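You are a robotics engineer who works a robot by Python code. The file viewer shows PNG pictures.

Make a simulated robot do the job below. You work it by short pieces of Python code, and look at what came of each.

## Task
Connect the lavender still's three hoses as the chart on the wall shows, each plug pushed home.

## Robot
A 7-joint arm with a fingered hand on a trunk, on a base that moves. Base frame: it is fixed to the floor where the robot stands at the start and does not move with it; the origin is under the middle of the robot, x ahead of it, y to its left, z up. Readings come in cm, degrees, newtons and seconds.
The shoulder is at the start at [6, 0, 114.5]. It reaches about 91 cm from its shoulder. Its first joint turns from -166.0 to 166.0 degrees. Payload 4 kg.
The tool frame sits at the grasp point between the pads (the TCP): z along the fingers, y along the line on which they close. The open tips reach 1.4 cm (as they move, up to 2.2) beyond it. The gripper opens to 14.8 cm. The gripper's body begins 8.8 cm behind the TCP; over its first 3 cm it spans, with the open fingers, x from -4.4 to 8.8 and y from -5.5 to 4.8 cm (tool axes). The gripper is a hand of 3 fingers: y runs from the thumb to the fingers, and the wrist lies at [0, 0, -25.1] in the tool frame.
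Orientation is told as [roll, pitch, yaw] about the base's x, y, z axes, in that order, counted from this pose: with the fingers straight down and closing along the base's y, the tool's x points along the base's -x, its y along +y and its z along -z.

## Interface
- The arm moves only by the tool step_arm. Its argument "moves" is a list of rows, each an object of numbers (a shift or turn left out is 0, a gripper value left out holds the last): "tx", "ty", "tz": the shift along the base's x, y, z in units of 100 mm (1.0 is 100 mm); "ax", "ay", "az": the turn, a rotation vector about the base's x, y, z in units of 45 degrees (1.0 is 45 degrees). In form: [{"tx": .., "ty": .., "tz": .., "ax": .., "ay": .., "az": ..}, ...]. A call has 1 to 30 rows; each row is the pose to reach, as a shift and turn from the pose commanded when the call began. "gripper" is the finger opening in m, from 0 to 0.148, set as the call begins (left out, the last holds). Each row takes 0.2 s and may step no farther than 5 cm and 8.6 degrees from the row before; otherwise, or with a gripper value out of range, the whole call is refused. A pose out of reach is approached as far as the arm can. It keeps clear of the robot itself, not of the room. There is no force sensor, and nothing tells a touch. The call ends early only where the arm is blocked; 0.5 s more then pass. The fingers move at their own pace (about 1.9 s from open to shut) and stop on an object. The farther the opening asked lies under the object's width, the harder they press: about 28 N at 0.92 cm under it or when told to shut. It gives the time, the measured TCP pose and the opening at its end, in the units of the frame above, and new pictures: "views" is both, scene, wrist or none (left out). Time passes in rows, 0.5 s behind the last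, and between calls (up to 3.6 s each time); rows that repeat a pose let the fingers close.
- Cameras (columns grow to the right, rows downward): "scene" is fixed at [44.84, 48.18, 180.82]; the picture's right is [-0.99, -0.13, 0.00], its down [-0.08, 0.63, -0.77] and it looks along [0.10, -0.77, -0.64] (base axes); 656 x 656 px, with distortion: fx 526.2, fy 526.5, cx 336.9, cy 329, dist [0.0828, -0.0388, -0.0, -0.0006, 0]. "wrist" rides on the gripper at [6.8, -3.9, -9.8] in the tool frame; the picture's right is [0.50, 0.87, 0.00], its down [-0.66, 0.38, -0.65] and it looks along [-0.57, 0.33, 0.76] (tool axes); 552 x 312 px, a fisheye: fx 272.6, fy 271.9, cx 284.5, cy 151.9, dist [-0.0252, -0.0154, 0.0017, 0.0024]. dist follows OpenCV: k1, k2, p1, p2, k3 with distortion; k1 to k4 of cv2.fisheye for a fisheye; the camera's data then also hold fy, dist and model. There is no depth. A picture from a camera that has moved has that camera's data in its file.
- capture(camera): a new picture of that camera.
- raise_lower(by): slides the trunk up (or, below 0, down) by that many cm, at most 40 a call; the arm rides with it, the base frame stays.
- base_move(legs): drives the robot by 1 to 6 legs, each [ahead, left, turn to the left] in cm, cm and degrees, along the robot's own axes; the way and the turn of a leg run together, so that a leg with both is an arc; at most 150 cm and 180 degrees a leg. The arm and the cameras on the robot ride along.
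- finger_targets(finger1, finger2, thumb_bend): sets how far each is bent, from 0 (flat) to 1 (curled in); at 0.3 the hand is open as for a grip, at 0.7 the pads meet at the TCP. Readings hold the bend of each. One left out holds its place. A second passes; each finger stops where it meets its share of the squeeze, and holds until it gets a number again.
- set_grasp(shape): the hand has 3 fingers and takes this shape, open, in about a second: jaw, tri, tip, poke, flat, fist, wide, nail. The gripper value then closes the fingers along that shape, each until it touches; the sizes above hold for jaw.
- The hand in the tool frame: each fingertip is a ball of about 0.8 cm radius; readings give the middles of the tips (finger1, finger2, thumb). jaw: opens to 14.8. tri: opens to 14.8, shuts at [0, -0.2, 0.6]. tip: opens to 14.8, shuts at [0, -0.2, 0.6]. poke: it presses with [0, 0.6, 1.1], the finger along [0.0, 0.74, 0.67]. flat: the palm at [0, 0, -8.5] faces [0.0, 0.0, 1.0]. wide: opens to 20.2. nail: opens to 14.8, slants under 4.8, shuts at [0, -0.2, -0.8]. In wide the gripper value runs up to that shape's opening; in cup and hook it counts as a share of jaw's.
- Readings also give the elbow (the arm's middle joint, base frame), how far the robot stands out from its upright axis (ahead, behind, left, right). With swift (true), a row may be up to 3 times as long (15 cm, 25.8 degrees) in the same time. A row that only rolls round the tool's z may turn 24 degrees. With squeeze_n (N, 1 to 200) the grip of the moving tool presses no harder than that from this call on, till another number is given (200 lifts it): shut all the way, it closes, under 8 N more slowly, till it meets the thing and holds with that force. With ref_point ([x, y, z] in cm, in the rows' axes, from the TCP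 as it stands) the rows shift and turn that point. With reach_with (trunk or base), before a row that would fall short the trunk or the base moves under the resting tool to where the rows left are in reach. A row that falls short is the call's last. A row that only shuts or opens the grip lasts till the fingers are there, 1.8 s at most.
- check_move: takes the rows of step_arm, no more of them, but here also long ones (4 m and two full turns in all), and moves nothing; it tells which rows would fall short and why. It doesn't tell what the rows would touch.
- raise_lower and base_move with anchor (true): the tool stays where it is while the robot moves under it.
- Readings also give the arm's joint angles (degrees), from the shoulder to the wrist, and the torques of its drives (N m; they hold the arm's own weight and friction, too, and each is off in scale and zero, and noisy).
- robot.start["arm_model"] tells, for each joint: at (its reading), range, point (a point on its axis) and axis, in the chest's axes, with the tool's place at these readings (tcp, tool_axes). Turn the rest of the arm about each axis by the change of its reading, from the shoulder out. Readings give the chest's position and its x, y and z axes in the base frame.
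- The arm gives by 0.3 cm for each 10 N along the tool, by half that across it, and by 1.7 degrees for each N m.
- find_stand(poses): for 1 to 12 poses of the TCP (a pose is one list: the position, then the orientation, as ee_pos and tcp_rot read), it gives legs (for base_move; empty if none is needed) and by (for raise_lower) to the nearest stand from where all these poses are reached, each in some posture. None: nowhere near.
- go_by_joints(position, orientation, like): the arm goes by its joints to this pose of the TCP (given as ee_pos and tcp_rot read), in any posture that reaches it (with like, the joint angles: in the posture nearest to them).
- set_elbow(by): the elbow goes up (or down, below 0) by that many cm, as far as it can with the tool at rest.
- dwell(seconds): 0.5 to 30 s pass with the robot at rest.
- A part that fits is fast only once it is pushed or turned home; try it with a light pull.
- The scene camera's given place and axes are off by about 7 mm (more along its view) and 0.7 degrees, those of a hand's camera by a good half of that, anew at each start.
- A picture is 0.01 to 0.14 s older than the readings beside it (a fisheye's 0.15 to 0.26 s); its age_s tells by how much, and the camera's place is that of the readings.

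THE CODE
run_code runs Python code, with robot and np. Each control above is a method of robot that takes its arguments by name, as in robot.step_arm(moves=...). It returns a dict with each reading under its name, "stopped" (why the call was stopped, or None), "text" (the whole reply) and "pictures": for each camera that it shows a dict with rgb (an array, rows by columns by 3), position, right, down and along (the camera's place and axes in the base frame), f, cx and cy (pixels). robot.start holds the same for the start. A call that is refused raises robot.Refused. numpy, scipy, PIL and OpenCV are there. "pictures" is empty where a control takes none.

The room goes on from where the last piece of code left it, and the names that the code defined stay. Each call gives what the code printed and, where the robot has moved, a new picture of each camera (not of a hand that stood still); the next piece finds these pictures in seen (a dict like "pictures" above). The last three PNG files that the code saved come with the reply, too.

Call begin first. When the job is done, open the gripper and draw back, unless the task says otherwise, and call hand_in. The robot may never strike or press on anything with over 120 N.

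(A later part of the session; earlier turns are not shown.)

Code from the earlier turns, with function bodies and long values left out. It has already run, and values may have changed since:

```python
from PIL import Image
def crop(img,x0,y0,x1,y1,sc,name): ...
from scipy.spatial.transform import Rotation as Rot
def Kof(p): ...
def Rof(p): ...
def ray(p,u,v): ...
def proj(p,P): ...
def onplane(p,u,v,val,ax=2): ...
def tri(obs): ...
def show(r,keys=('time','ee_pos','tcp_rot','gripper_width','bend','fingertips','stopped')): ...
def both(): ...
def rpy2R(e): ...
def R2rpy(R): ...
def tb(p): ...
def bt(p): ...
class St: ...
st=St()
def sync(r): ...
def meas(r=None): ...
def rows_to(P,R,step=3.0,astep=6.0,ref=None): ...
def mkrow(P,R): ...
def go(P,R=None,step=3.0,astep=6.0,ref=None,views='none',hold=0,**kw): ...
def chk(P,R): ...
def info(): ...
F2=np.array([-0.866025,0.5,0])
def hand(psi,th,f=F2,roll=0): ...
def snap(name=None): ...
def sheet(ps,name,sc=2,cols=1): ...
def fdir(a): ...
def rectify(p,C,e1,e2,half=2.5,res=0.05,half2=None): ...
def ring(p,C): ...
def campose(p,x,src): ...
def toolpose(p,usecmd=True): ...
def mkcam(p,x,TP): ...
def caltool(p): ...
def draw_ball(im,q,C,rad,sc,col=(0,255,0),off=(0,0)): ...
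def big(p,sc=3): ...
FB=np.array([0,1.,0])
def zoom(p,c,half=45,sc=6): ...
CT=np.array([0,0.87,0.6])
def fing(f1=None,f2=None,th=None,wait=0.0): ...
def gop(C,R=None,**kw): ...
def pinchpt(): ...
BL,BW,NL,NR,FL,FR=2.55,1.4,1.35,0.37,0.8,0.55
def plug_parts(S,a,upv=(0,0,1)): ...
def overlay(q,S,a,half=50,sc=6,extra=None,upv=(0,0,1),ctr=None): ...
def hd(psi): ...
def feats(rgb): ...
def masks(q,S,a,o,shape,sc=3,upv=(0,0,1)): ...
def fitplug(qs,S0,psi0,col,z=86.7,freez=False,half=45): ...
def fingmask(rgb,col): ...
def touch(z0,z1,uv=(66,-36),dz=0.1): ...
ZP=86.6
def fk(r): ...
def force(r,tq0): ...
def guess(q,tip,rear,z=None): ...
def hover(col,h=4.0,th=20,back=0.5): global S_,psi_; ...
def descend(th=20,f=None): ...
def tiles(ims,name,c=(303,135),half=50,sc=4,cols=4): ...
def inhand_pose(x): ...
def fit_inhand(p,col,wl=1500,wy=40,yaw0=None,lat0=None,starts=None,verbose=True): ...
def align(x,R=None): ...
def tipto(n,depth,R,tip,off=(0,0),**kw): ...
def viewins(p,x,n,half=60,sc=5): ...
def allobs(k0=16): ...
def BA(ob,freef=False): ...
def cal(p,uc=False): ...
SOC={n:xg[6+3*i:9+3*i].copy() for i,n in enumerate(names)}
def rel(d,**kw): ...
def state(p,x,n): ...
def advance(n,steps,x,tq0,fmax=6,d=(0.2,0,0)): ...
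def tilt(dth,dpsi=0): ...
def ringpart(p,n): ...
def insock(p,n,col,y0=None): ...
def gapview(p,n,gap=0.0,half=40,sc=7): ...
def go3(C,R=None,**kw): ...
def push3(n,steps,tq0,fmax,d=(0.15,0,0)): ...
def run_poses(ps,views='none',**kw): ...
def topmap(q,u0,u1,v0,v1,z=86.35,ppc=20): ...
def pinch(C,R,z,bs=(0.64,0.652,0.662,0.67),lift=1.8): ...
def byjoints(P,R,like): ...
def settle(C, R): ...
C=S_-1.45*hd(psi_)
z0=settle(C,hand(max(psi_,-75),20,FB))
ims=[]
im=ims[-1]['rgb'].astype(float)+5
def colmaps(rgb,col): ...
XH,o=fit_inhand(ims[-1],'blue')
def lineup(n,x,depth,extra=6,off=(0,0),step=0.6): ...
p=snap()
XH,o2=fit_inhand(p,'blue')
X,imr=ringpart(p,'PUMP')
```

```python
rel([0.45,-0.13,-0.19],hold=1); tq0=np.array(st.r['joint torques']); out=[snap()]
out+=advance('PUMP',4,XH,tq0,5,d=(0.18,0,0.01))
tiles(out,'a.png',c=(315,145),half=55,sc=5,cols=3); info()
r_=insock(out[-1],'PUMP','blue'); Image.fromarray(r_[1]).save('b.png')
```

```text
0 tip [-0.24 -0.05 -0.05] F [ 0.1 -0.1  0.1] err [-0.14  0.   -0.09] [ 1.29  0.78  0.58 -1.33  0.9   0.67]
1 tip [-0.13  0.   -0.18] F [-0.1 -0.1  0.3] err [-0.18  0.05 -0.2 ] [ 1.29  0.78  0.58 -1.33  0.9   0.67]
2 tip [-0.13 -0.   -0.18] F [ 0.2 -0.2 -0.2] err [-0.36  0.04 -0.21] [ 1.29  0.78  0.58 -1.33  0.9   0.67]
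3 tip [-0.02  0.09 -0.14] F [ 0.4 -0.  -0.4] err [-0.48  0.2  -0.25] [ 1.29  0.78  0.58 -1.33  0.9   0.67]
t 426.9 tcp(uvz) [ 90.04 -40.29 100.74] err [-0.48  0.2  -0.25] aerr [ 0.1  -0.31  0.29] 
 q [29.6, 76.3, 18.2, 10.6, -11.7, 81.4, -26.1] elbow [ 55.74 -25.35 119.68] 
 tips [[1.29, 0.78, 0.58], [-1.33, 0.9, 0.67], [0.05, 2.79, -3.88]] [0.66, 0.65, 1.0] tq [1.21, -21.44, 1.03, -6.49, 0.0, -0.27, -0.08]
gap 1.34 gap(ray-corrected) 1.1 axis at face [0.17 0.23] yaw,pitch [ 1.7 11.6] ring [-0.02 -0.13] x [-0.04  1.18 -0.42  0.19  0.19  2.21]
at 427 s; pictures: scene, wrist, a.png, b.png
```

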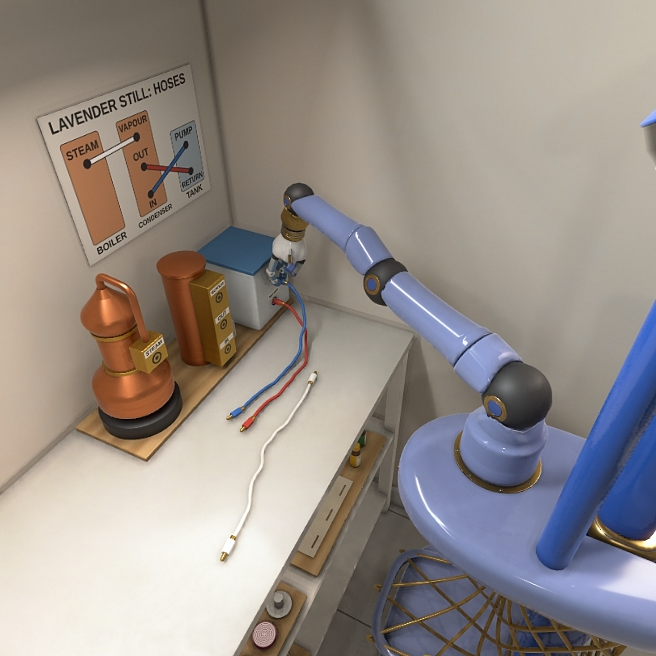

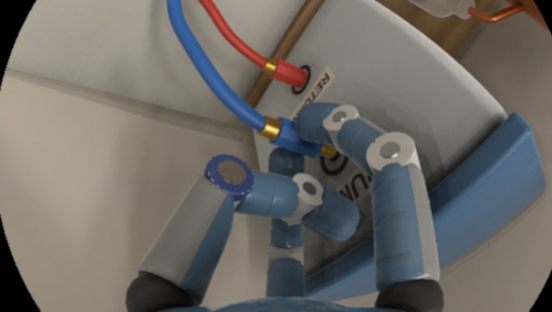

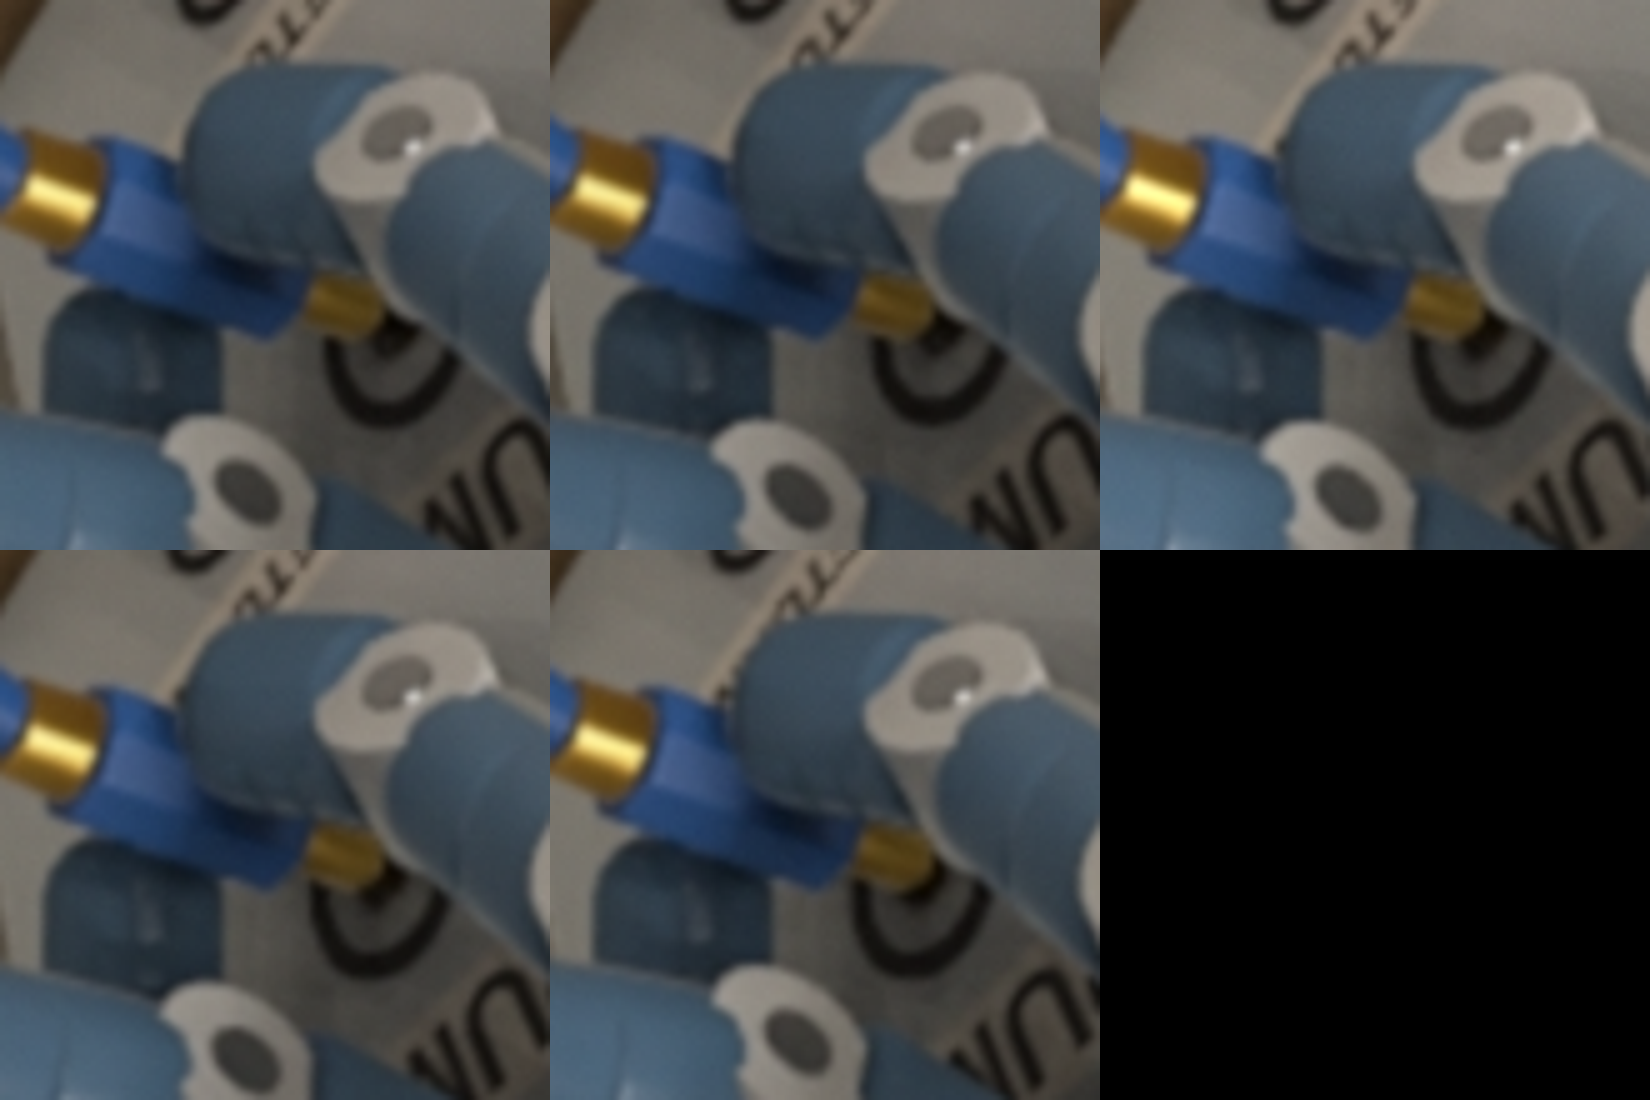

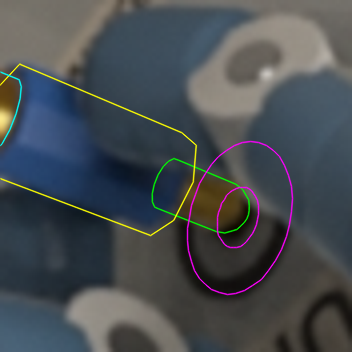

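```python
print([l for l in st.r['text'].split('\n') if 'short' in l or 'reach' in l])
def tiltabout(pt,dth,d=(0,0,0),dpsi=0,astep=2.0):
    M=st.P+st.R@pt
    Rn=Rot.from_rotvec(np.array([0,0,np.radians(dpsi)])).as_matrix()@Rot.from_rotvec(bt([0,-np.radians(dth),0])).as_matrix()@st.R
    return go(M+bt(d)-Rn@pt,Rn,astep=astep,ref=pt,hold=1)
XH=r_[0]; S,a,upv=inhand_pose(XH); tip=S+NL*a
tiltabout(tip,3.5,(-0.4,0.08,-0.08)); p=snap(); info()
r_=insock(p,'PUMP','blue'); print(state(p,r_[0],'PUMP')); Image.fromarray(np.hstack([zoom(p,np.array([325,150]),44,4)[0],r_[1]])).resize((1408,704),Image.BICUBIC).save('b.png')
```

```text
[]
t 428.2 tcp(uvz) [ 89.85 -40.28 100.73] err [-0.27  0.14  0.04] aerr [-0.23 -0.1   0.09] 
 q [34.9, 63.4, 19.3, 39.4, -10.6, 63.2, -24.4] elbow [ 52.8  -26.88 127.18] 
 tips [[1.29, 0.78, 0.58], [-1.33, 0.9, 0.67], [0.05, 2.79, -3.88]] [0.66, 0.66, 1.0] tq [1.25, -19.8, 2.03, -7.07, 0.13, -0.26, -0.15]
gap 1.55 gap(ray-corrected) 1.45 axis at face [0.09 0.06] yaw,pitch [ 1.  13.2] ring [0.03 0.1 ] x [-0.06  1.21 -0.47  0.13  0.38  2.41]
(array([-0.23,  0.12,  0.1 ]), array([0.97, 0.02, 0.23]))
at 428 s; pictures: scene, wrist, b.png
```

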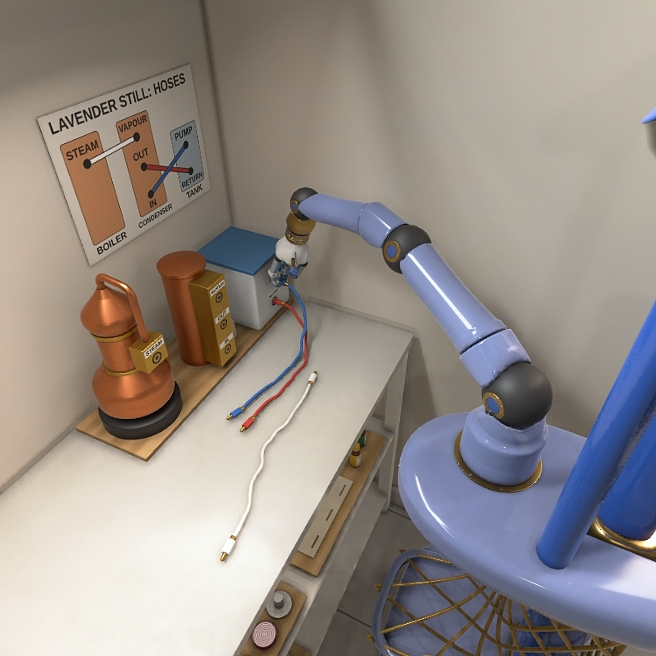

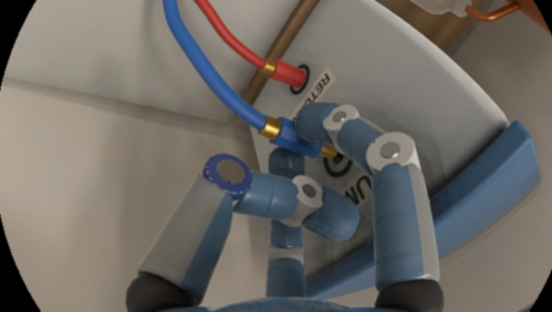

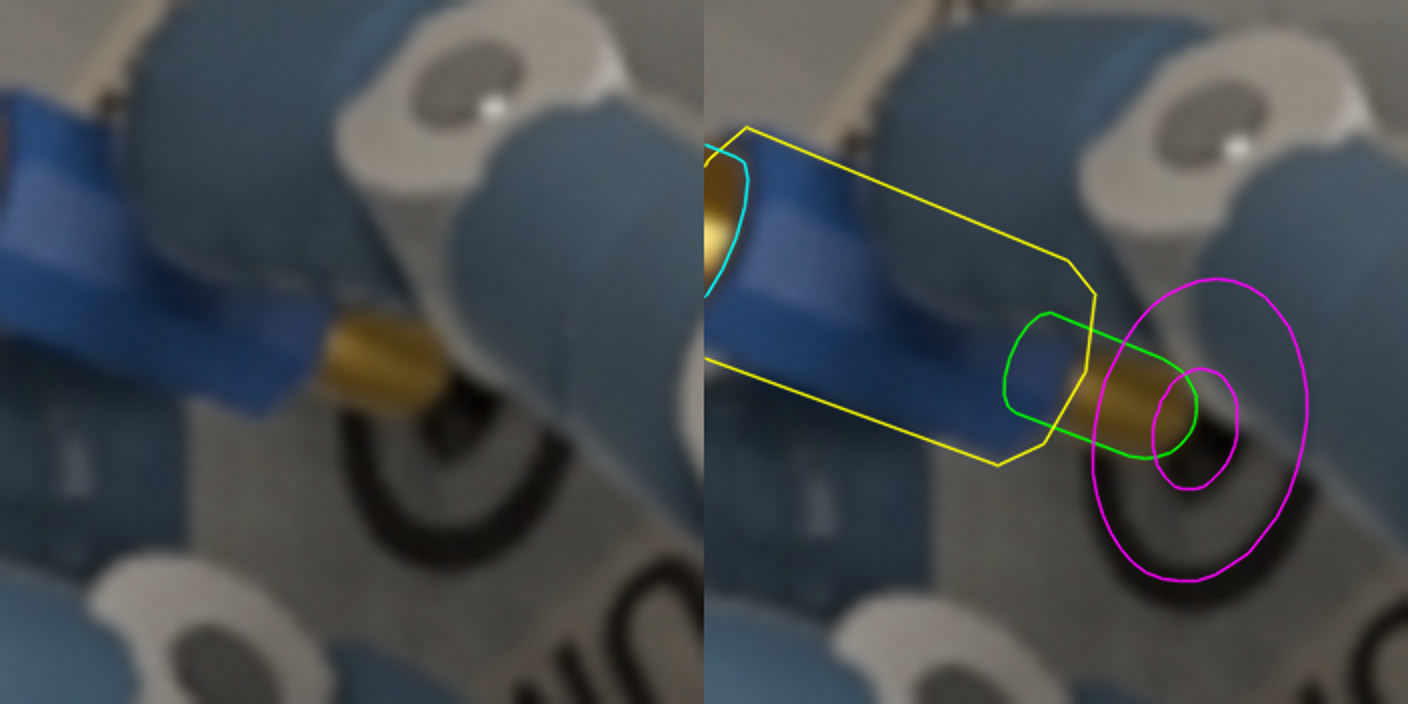

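```python
st.P=st.P+bt([-0.25,0.14,0.13]); XH=r_[0]; tq0=np.array(st.r['joint torques'])
rel([0.15,-0.08,0.07],hold=0); out=advance('PUMP',3,XH,tq0,4,d=(0.17,0,0.0))
tiles(out,'a.png',c=(315,145),half=55,sc=5,cols=3)
r_=insock(out[-1],'PUMP','blue')
```

```text
0 tip [-0.01  0.08  0.07] F [-0.3  0.3  0.1] err [-0.12  0.06 -0.21] [ 1.29  0.78  0.58 -1.33  0.9   0.67]
1 tip [ 0.14 -0.02 -0.01] F [-0.3  0.4  0.2] err [-0.15 -0.08 -0.28] [ 1.29  0.78  0.58 -1.33  0.9   0.67]
2 tip [ 0.3  -0.04  0.06] F [-1.9  0.7  0.1] err [-0.17 -0.08 -0.21] [ 1.27  0.66  0.63 -1.26  0.84  0.61]
gap 1.12 gap(ray-corrected) 1.01 axis at face [0.06 0.12] yaw,pitch [ 0.1 13.3] ring [-0.09 -0.08] x [-0.01  1.11 -0.43  0.04  0.36  3.03]
at 431 s; pictures: scene, wrist, a.png
```

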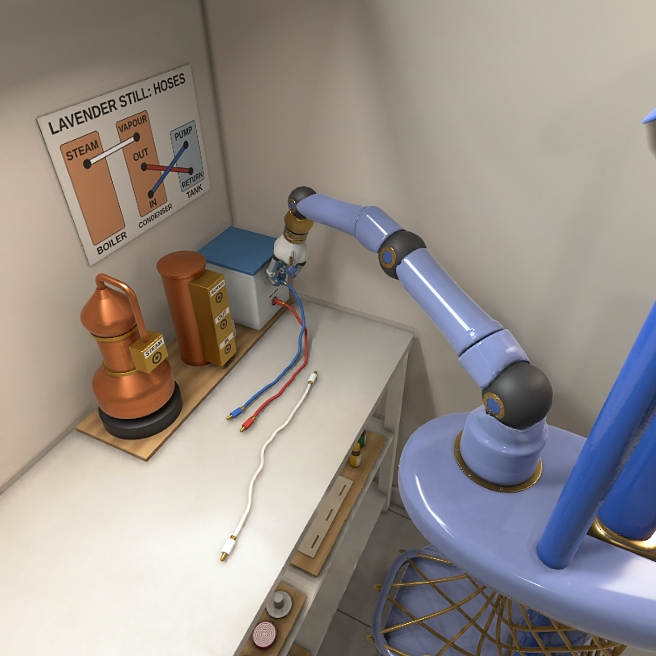

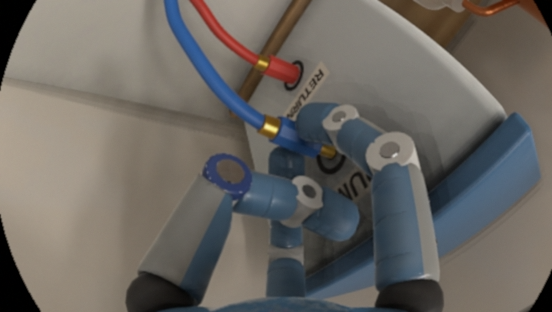

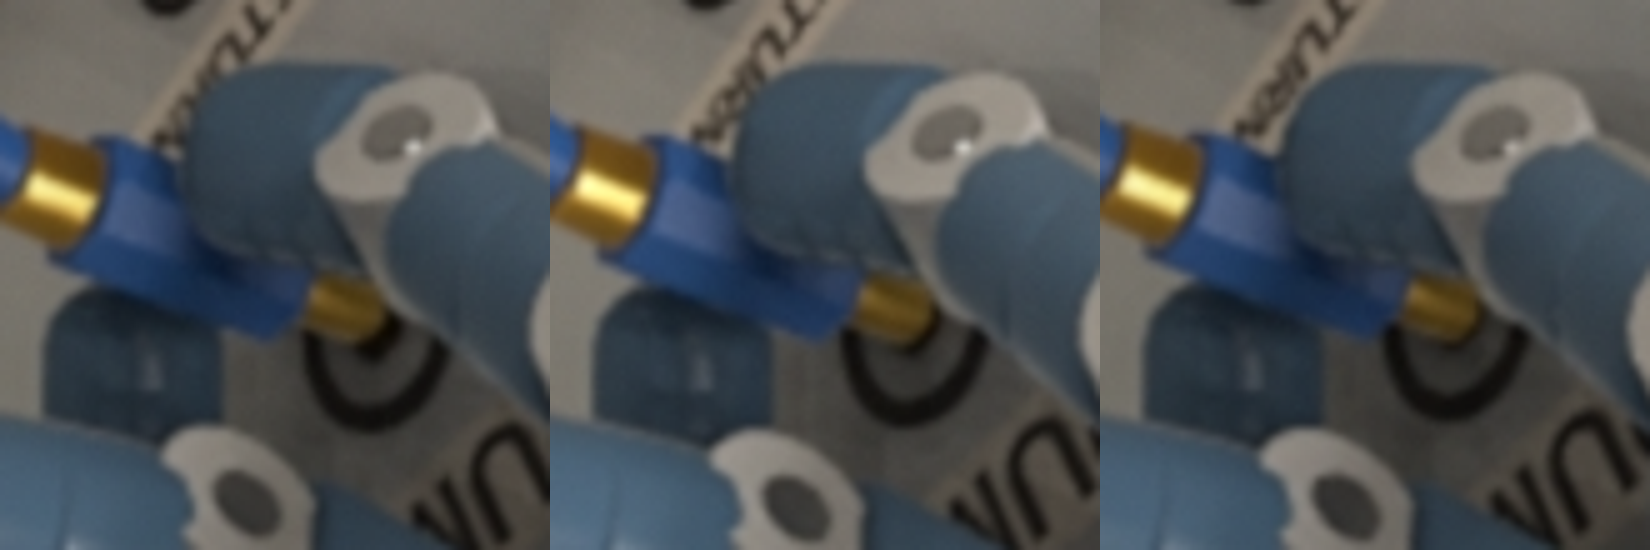

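```python
out=advance('PUMP',3,XH,tq0,8,d=(0.07,0.02,0.19))
r_=insock(out[-1],'PUMP','blue')
mid=np.array(st.r['fingertips'])[:2].mean(0); tiltabout(mid+[0,0,0.4],4)
out+=advance('PUMP',3,XH,tq0,6,d=(0.15,0,0.0))
tiles(out,'a.png',c=(315,145),half=55,sc=5,cols=3)
r_=insock(out[-1],'PUMP','blue')
```

```text
0 tip [0.35 0.04 0.24] F [-2.   0.5 -0.3] err [-0.18 -0.01 -0.28] [ 1.27  0.66  0.63 -1.26  0.84  0.61]
1 tip [ 0.44 -0.01  0.33] F [-2.3  0.4 -0.5] err [-0.09 -0.17 -0.33] [ 1.27  0.66  0.63 -1.26  0.84  0.61]
2 tip [0.45 0.01 0.63] F [-2.9  0.6 -0.5] err [-0.21 -0.18 -0.26] [ 1.27  0.66  0.63 -1.33  0.76  0.66]
gap 1.07 gap(ray-corrected) 1.0 axis at face [0.06 0.06] yaw,pitch [-0.1  2.4] ring [-0.11 -0.05] x [-0.07  1.05 -0.58  0.02  1.46  0.6 ]
0 tip [0.55 0.04 0.86] F [-2.8  0.6  0.1] err [-0.21 -0.03 -0.13] [ 1.15  0.5   0.72 -1.24  0.74  0.61]
1 tip [ 0.64 -0.04  0.94] F [-4.1  0.6  0.3] err [-0.3  -0.13 -0.17] [ 1.15  0.5   0.72 -1.17  0.7   0.56]
2 tip [ 0.8  -0.03  1.08] F [-4.7  0.8  0.7] err [-0.32 -0.21  0.07] [ 1.15  0.55  0.44 -1.17  0.7   0.56]
gap 0.94 gap(ray-corrected) 0.73 axis at face [0.15 0.18] yaw,pitch [2.3 3.9] ring [-0.11 -0.03] x [-0.01  0.8  -0.74  0.27  1.72  2.19]
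at 436 s; pictures: scene, wrist, a.png
```

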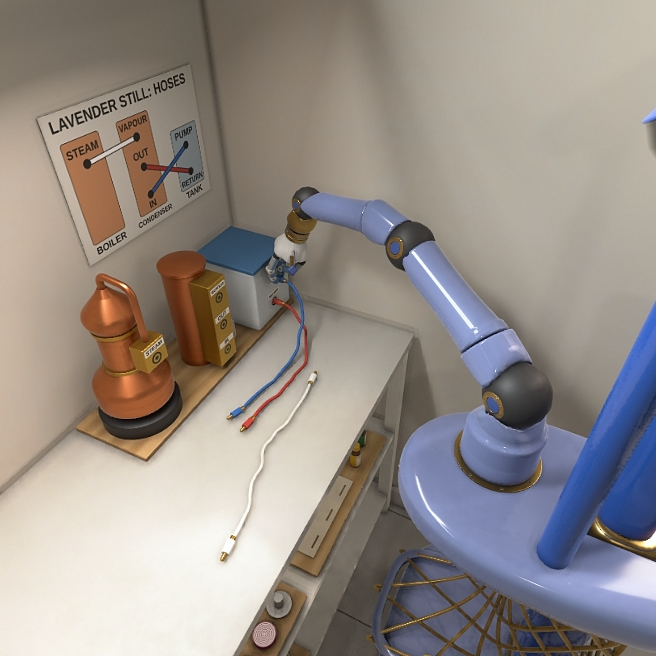

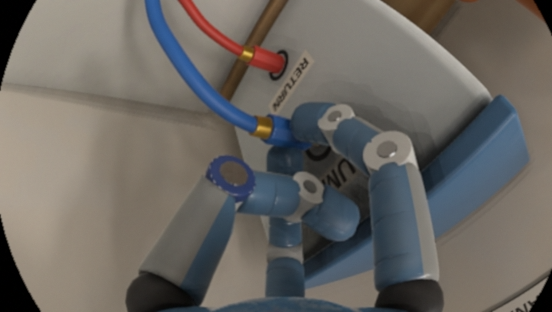

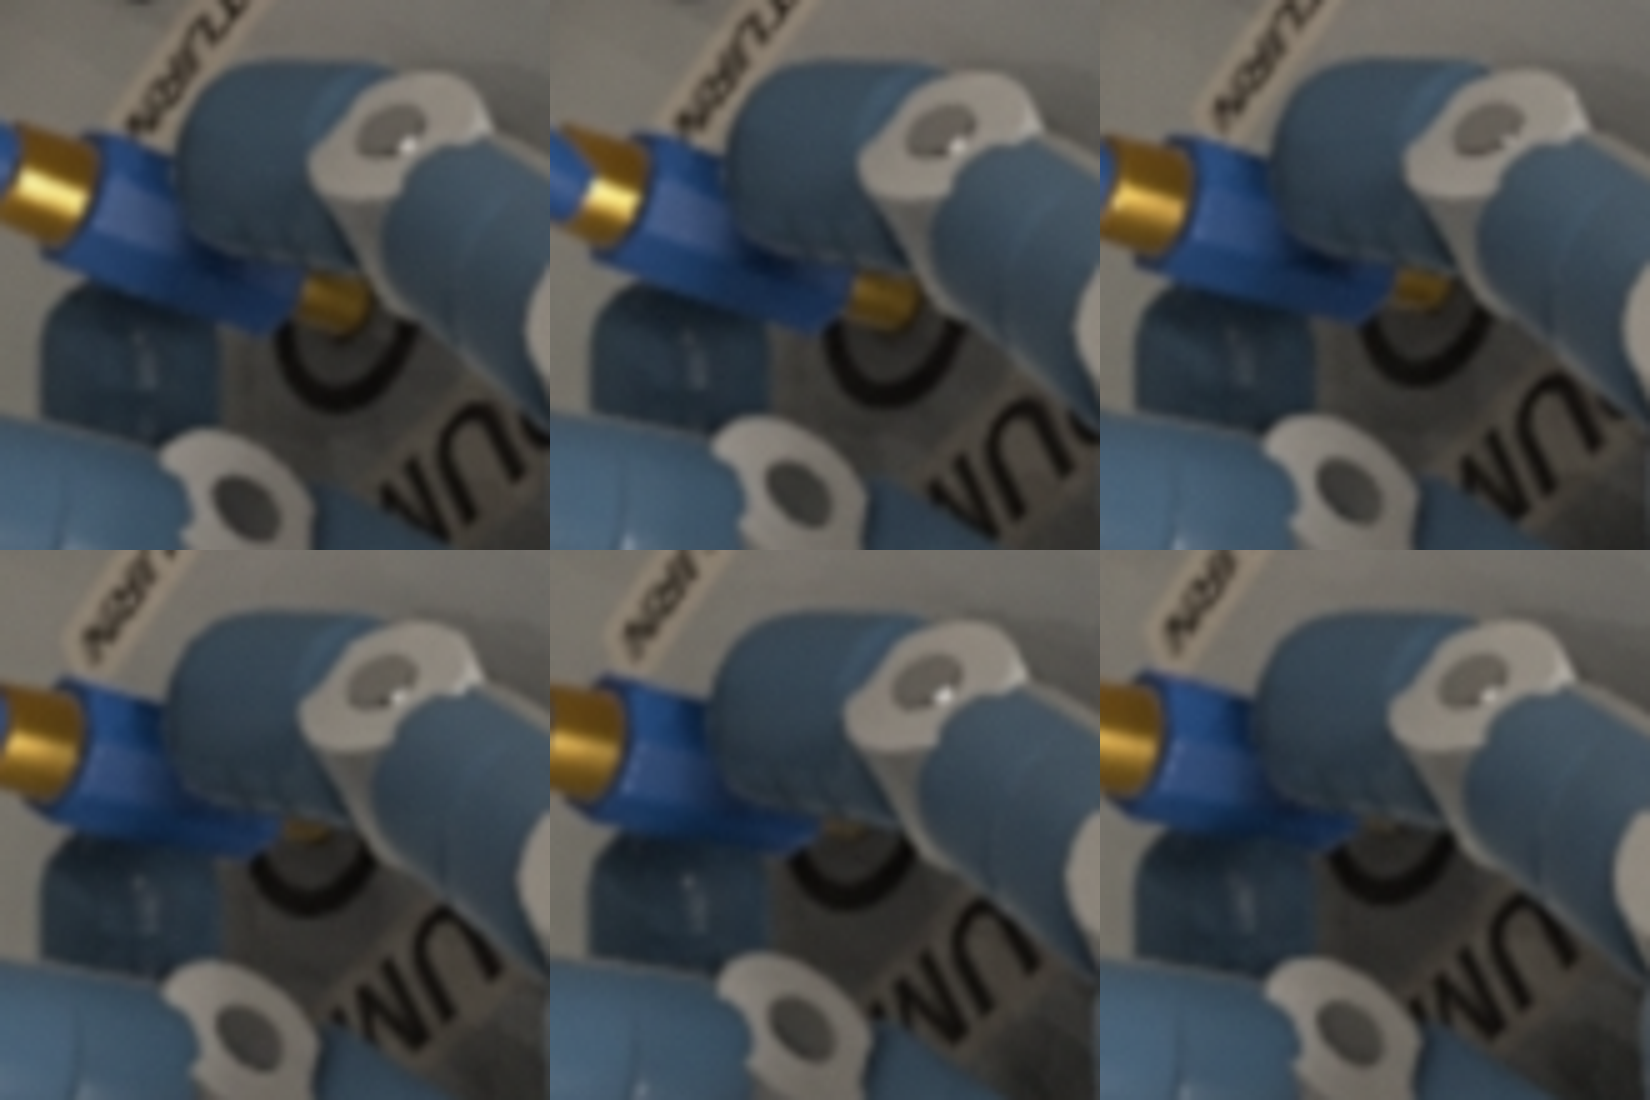

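```python
out=advance('PUMP',4,XH,tq0,8,d=(0.15,0.01,-0.05))
tiles(out,'a.png',c=(305,145),half=55,sc=5,cols=2)
r_=insock(out[-1],'PUMP','blue'); P,R=meas(); print('tips',tb(P+np.array(st.r['fingertips'])@R.T))
```

```text
0 tip [1.01 0.14 0.99] F [-5.4  0.5  0.9] err [-0.15 -0.    0.01] [ 1.15  0.55  0.44 -1.09  0.62  0.52]
1 tip [1.13 0.08 0.91] F [-6.2  0.4  1.7] err [-0.23 -0.14  0.03] [ 1.15  0.55  0.44 -1.11  0.51  0.53]
2 tip [1.33 0.1  0.91] F [-4.  -0.3  1.3] err [-0.24 -0.08  0.05] [ 1.34  0.82  0.71 -1.24  0.84  0.75]
3 tip [1.48 0.05 0.81] F [-5.1  0.1 -0.2] err [-0.14 -0.1   0.  ] [ 1.25  0.27  0.35 -1.32  0.24  0.42]
gap 0.94 gap(ray-corrected) 0.9 axis at face [ 0.07 -0.  ] yaw,pitch [-0.3  8.4] ring [-0.05 -0.11] x [-0.04  0.05 -0.74 -0.01  1.31  3.97]
tips [[ 91.98 -39.1  100.96]
 [ 91.96 -41.67 100.89]
 [ 92.66 -40.35 106.02]]
at 439 s; pictures: scene, wrist, a.png
```

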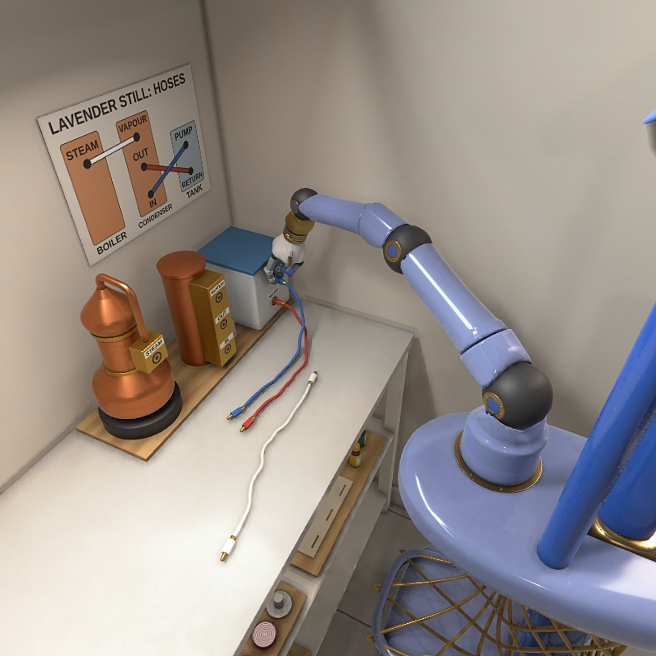

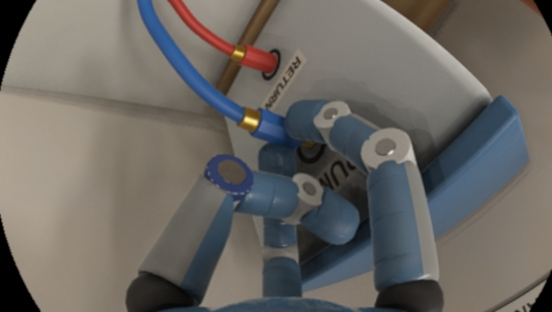

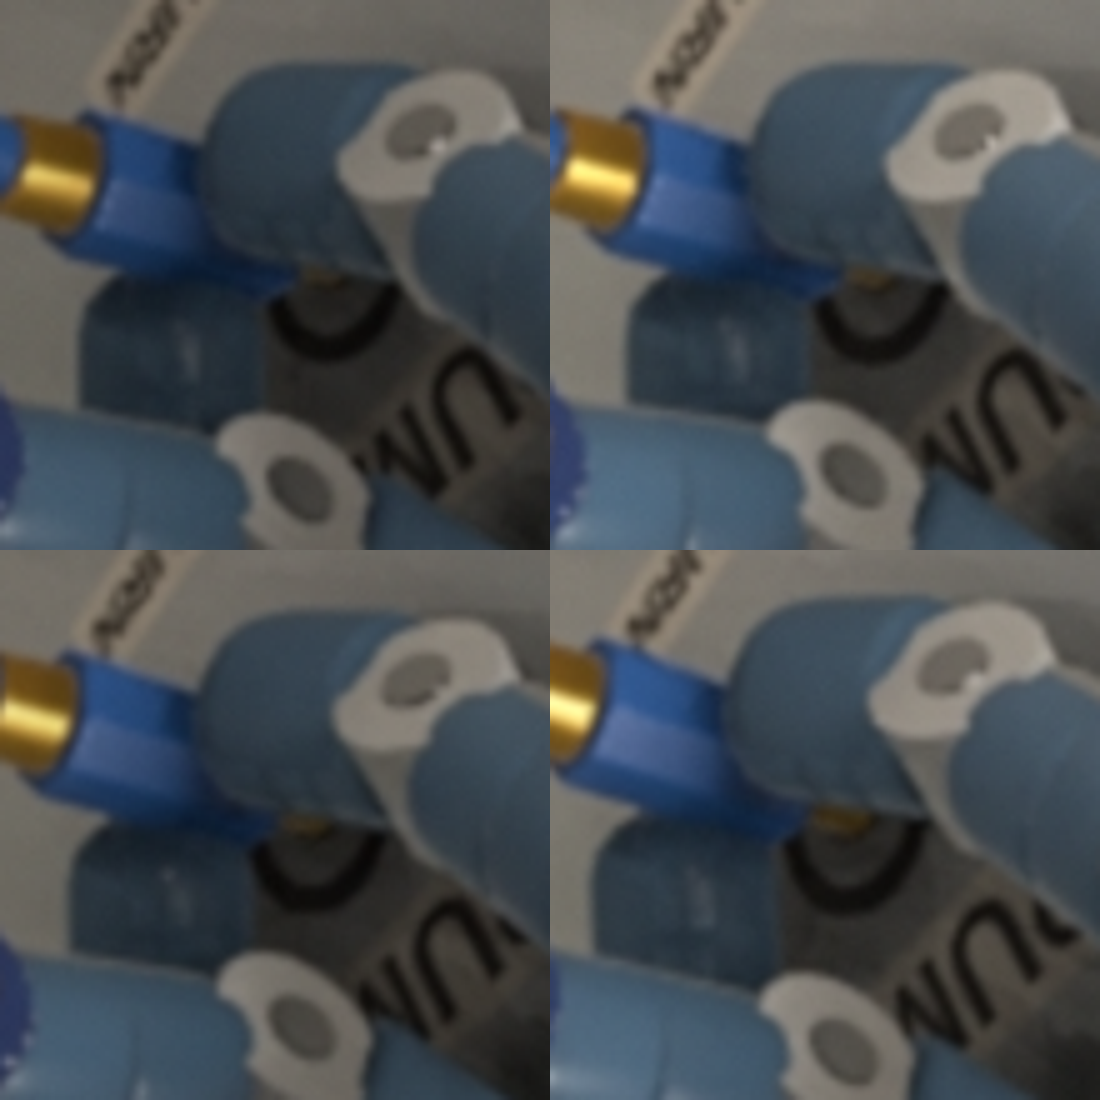

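```python
mid=np.array(st.r['fingertips'])[:2].mean(0); tiltabout(mid+[0,0,0.5],4,(-0.1,0,0.22)); i0=snap(); print(force(st.r,tq0))
r_=insock(i0,'PUMP','blue')
rel([-0.35,0,0]); fing(0.635,0.635); i1=snap()
P,R=meas(); tgt=SOC['PUMP']+np.array([-2.75,0,-0.2]); cur=tb(P+R@CT); print(cur,tgt)
rel(tgt-cur,step=0.5); i2=snap()
tiles([i0,i1,i2],'a.png',c=(305,145),half=55,sc=5,cols=3)
```

```text
[-5.03 -0.08 -0.82]
gap 0.51 gap(ray-corrected) 0.18 axis at face [0.23 0.28] yaw,pitch [11.1 26. ] ring [0.01 0.03] x [-0.05  0.31 -0.87  1.15 -0.26  0.92]
fing [0.63, 0.63, 1.0] [[1.36, 1.59, 0.87], [-1.81, 1.02, 0.59], [0.0, 2.88, -3.82]] None
[ 92.21 -40.44 101.06] [ 90.95 -40.41 100.22]
at 445 s; pictures: scene, wrist, a.png
```

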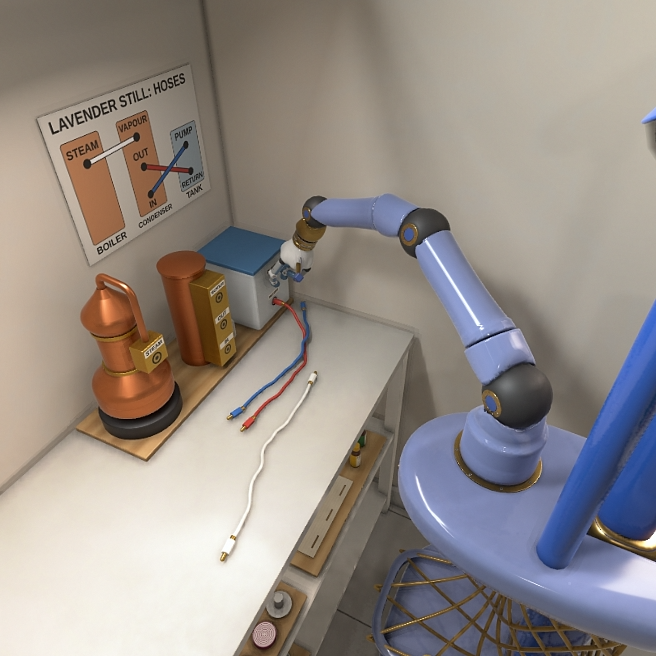

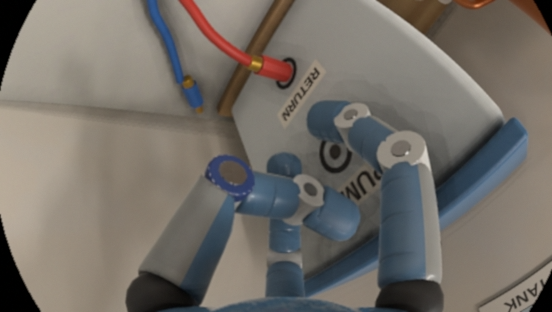

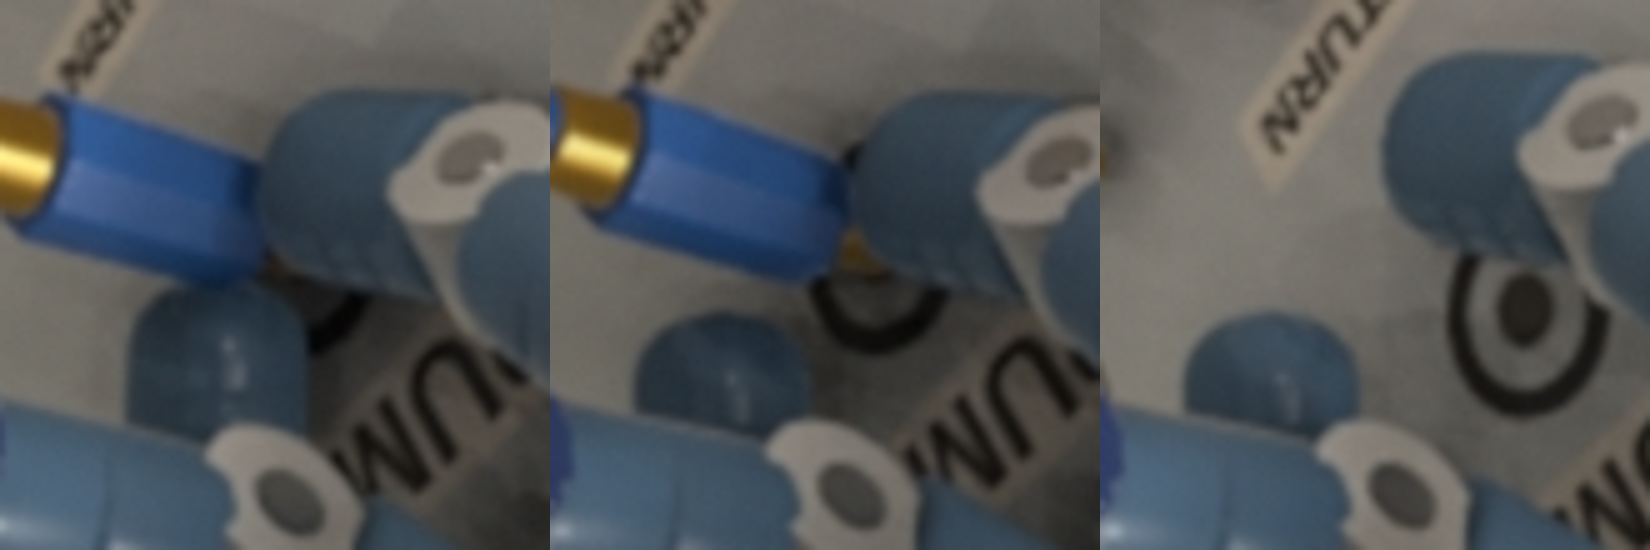

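```python
rel([-4,0,2],step=1); fing(0.58,0.58)
gop([80,-36,101],hand(0,0,FB),hold=2); pm1=snap(); info()
gop([76,-33,99],hand(0,-5,F2),hold=2); pm2=snap()
gop([75,-10,99],hand(0,-5,F2),hold=2); pm3=snap(); info()
Image.fromarray(topmap(cal(pm2),68,98,-55,5,ppc=18)).save('a.png'); Image.fromarray(topmap(cal(pm3),65,95,-35,25,ppc=18)).save('b.png')
```

```text
fing [0.57, 0.57, 1.0] [[2.68, 1.61, 0.62], [-2.68, 1.54, 0.55], [0.0, 2.88, -3.82]] None
t 448.5 tcp(uvz) [ 79.01 -36.11 101.44] err [-0.12 -0.11 -0.16] aerr [-0.5  -0.4  -0.35] 
 q [34.7, 48.8, 15.5, 63.8, -12.6, 68.4, -19.3] elbow [ 49.4  -24.99 134.97] 
 tips [[2.84, 1.58, 0.63], [-2.68, 1.54, 0.55], [0.0, 2.88, -3.82]] [0.57, 0.57, 1.0] tq [0.88, -17.24, 1.49, -6.8, -0.03, 0.03, -0.13]
t 453.4 tcp(uvz) [ 74.49 -10.86  99.46] err [-0.13 -0.11 -0.18] aerr [ 0.25 -0.18 -0.08] 
 q [23.5, 38.7, 31.7, 91.4, -21.5, 61.3, -45.2] elbow [ 48.18 -16.91 139.41] 
 tips [[2.84, 1.58, 0.63], [-2.68, 1.54, 0.55], [0.0, 2.88, -3.82]] [0.57, 0.57, 1.0] tq [1.22, -14.14, 2.97, -5.88, 0.06, 0.01, -0.14]
at 453 s; pictures: scene, wrist, a.png, b.png
```

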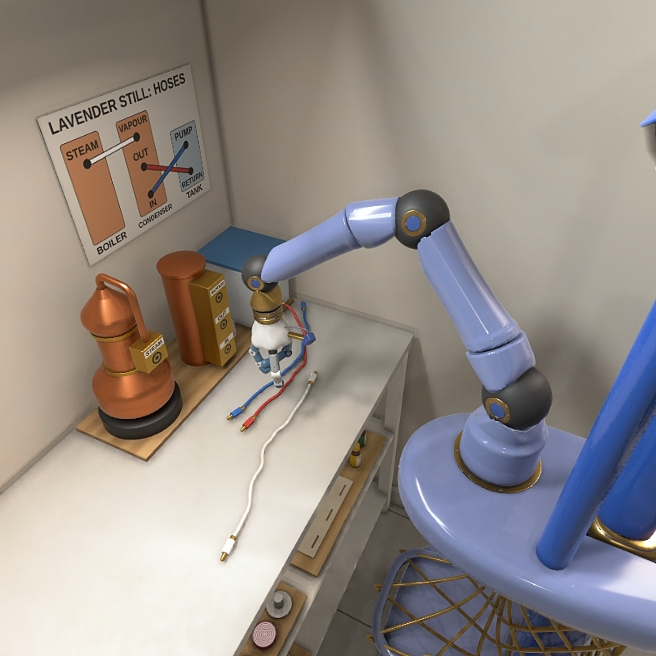

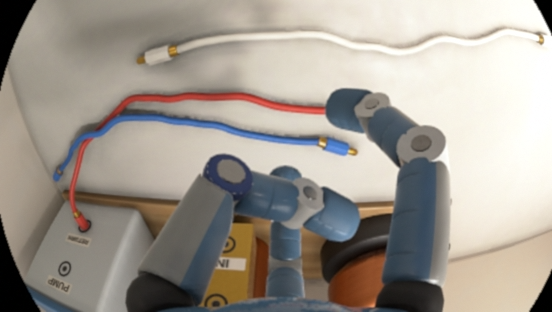

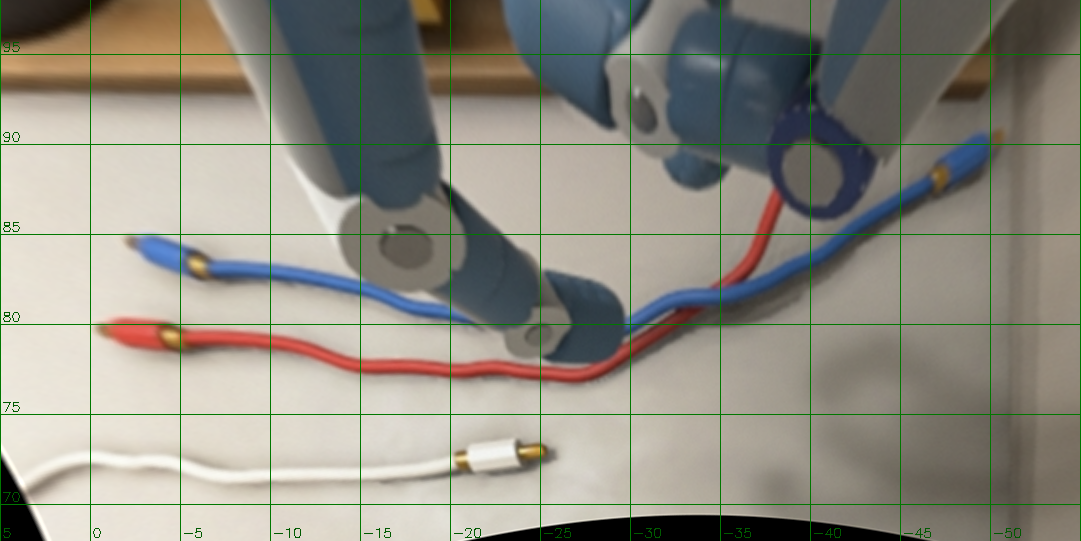

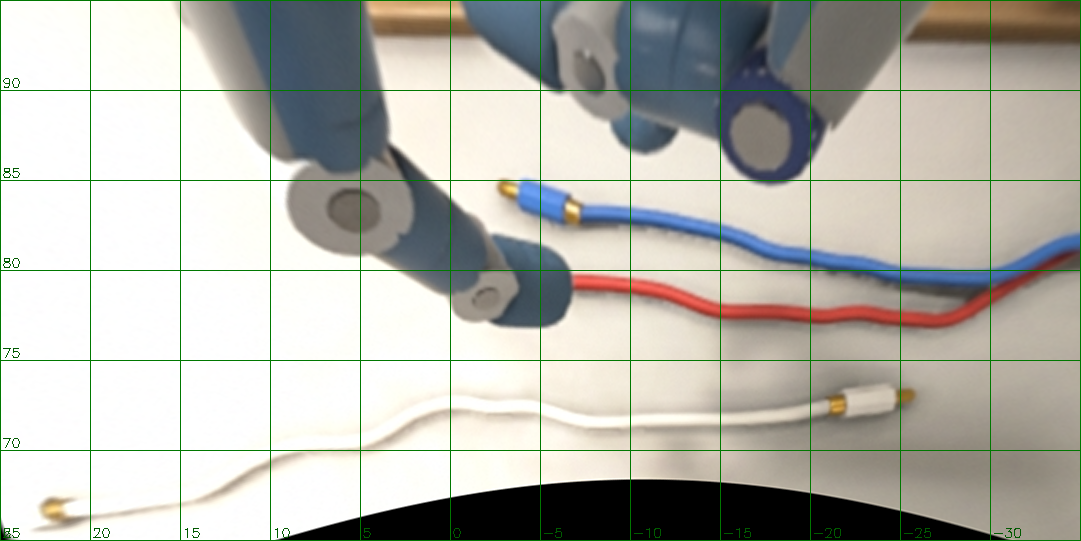

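```python
st.P=st.P+bt([-0.11,-0.1,-0.05])
def locate(col,S0,psi0,th,h=4.0,back=2.0,psih=None):
    C=np.array(S0)-back*hd(psi0); gop([C[0],C[1],ZP+h],hand(psi0 if psih is None else psih,th,FB),step=1.5,hold=2); p=snap(); q=cal(p)
    S,ps_=fitplug([q],S0,psi0,col,ZP); print('plug',S,ps_,'q',st.r['joint angles'],'err',tb(meas()[0]-st.P))
    return S,ps_,overlay(q,bt(S),bt(hd(ps_)),45)
q=cal(pm3); S_,psi_=guess(q,(354,152),(323,143)); S_,psi_=fitplug([q],S_,psi_,'blue',ZP); print(S_,psi_)
fing(0.6,0.6); gop([80,-8,97],hand(psi_,30,FB))
S_,psi_,o=locate('blue',S_,psi_,30); Image.fromarray(o).save('b.png')
def lightpick(S,psi,th,dg,psih=None):
    C=S-dg*hd(psi); z0=settle(C,hand(psi if psih is None else psih,th,FB)); gop([C[0],C[1],z0+0.3],hold=1); gop([C[0],C[1],z0+0.13],hold=1); ims=[snap()]
    for b in (0.653,0.665): fing(b,b); ims.append(snap())
    gop([C[0],C[1],z0+0.6],step=0.15); gop([C[0],C[1],z0+1.3],step=0.25,hold=1); ims.append(snap()); print(st.r['fingertips'])
    return C,z0,ims
C,z0,ims=lightpick(S_,psi_,30,1.7); tiles(ims,'a.png')
```

```text
[84.03 -4.11 86.6 ] 69.50315912896038
fing [0.6, 0.6, 1.0] [[2.23, 1.38, 0.58], [-2.28, 1.32, 0.57], [0.0, 2.88, -3.82]] None
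plug [84.22 -3.93 86.6 ] 70.35521987508936 q [37.5, 60.3, 43.9, 86.2, -11.7, 38.2, -74.0] err [ 0.12  0.09 -0.09]
fing [0.62, 0.63, 1.0] [[1.88, 1.1, 0.64], [-1.74, 1.02, 0.59], [0.0, 2.88, -3.82]] None
[(87.3, -0.1), (87.23, 0.6), (87.16, 0.2), (87.09, 0.0), (87.02, 2.2), (86.95, 2.3), (86.88, 5.6)] 87.06763081194408
fing [0.65, 0.65, 1.0] [[1.49, 0.9, 0.61], [-1.49, 0.92, 0.61], [0.0, 2.88, -3.82]] None
fing [0.67, 0.66, 1.0] [[1.37, 0.68, 0.5], [-1.44, 0.6, 0.46], [0.0, 2.88, -3.82]] None
[[1.41, 0.82, 0.54], [-1.37, 0.72, 0.51], [0.0, 2.88, -3.82]]
at 471 s; pictures: scene, wrist, b.png, a.png
```

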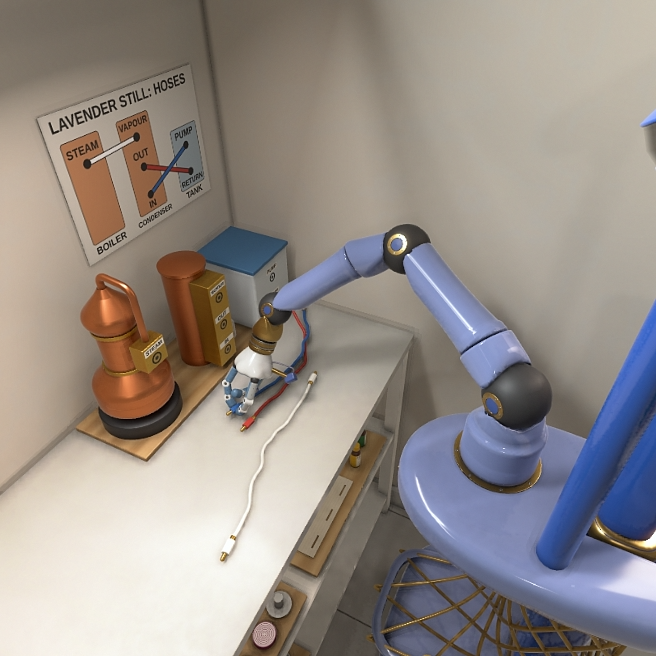

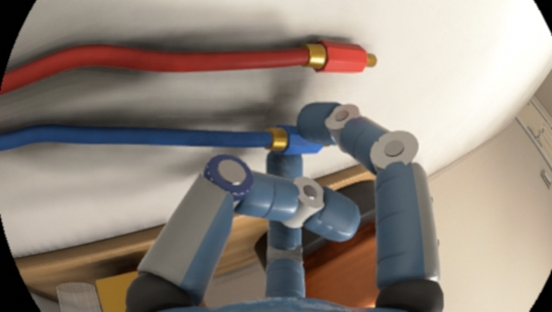

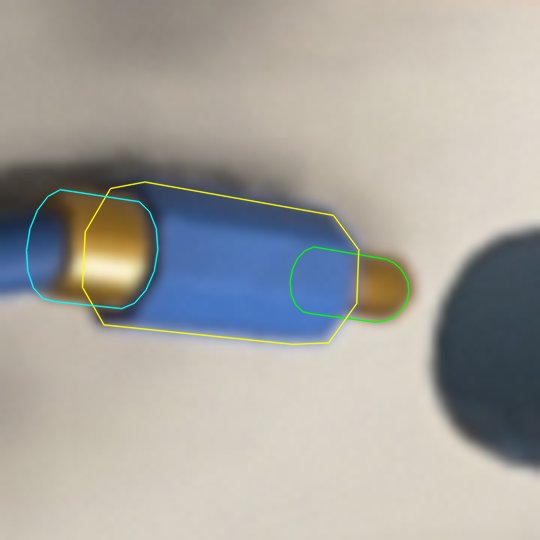

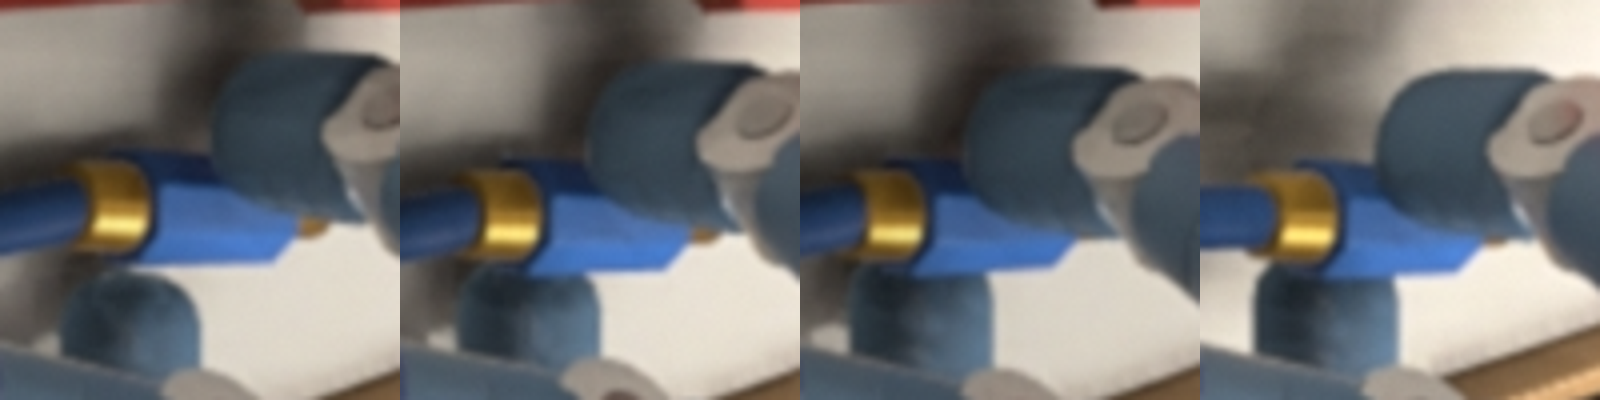

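```python
ims2=[ims[-1]]; x,o=fit_inhand(ims[-1],'blue')
for b in (0.676,0.687,0.698):
    fing(b,b,wait=0.5); p=snap(); ims2.append(p); x,o=fit_inhand(p,'blue',starts=[x])
tiles(ims2,'a.png')
```

```text
inhand [ 0.    1.3  -0.29 -1.59 32.85 11.89] yaw0 -2.1 tip [-0.07  2.94  2.28] axis-mid [-0.01 -0.16  0.25] behind shoulder 1.42 cost 88.9 88.5
fing [0.65, 0.66, 1.0] [[1.42, 1.0, 0.55], [-1.29, 0.73, 0.58], [0.0, 2.88, -3.82]] None
inhand [ 0.05  1.67 -0.46 -6.14 26.59 31.1 ] yaw0 -5.1 tip [-0.28  3.35  2.36] axis-mid [-0.02 -0.22  0.44] behind shoulder 1.69 cost 94.4 93.6
fing [0.72, 0.68, 1.0] [[0.4, 0.53, 0.27], [-0.98, 0.58, 0.56], [-0.02, 2.87, -3.86]] None
inhand [-0.32  1.7  -1.71  0.25 39.01 32.88] yaw0 6.0 tip [-0.3   2.17  3.85] axis-mid [-0.03 -1.04  1.28] behind shoulder 2.06 cost 100.8 86.2
fing [0.69, 0.69, 1.0] [[0.9, 0.53, 0.55], [-0.89, 0.45, 0.63], [0.03, 2.81, -3.94]] None
inhand [-0.03  1.31 -1.46 -2.89 39.16 35.13] yaw0 -1.5 tip [-0.17  2.01  3.41] axis-mid [-0.02 -0.78  0.95] behind shoulder 1.61 cost 131.7 130.1
at 477 s; pictures: scene, wrist, a.png
```

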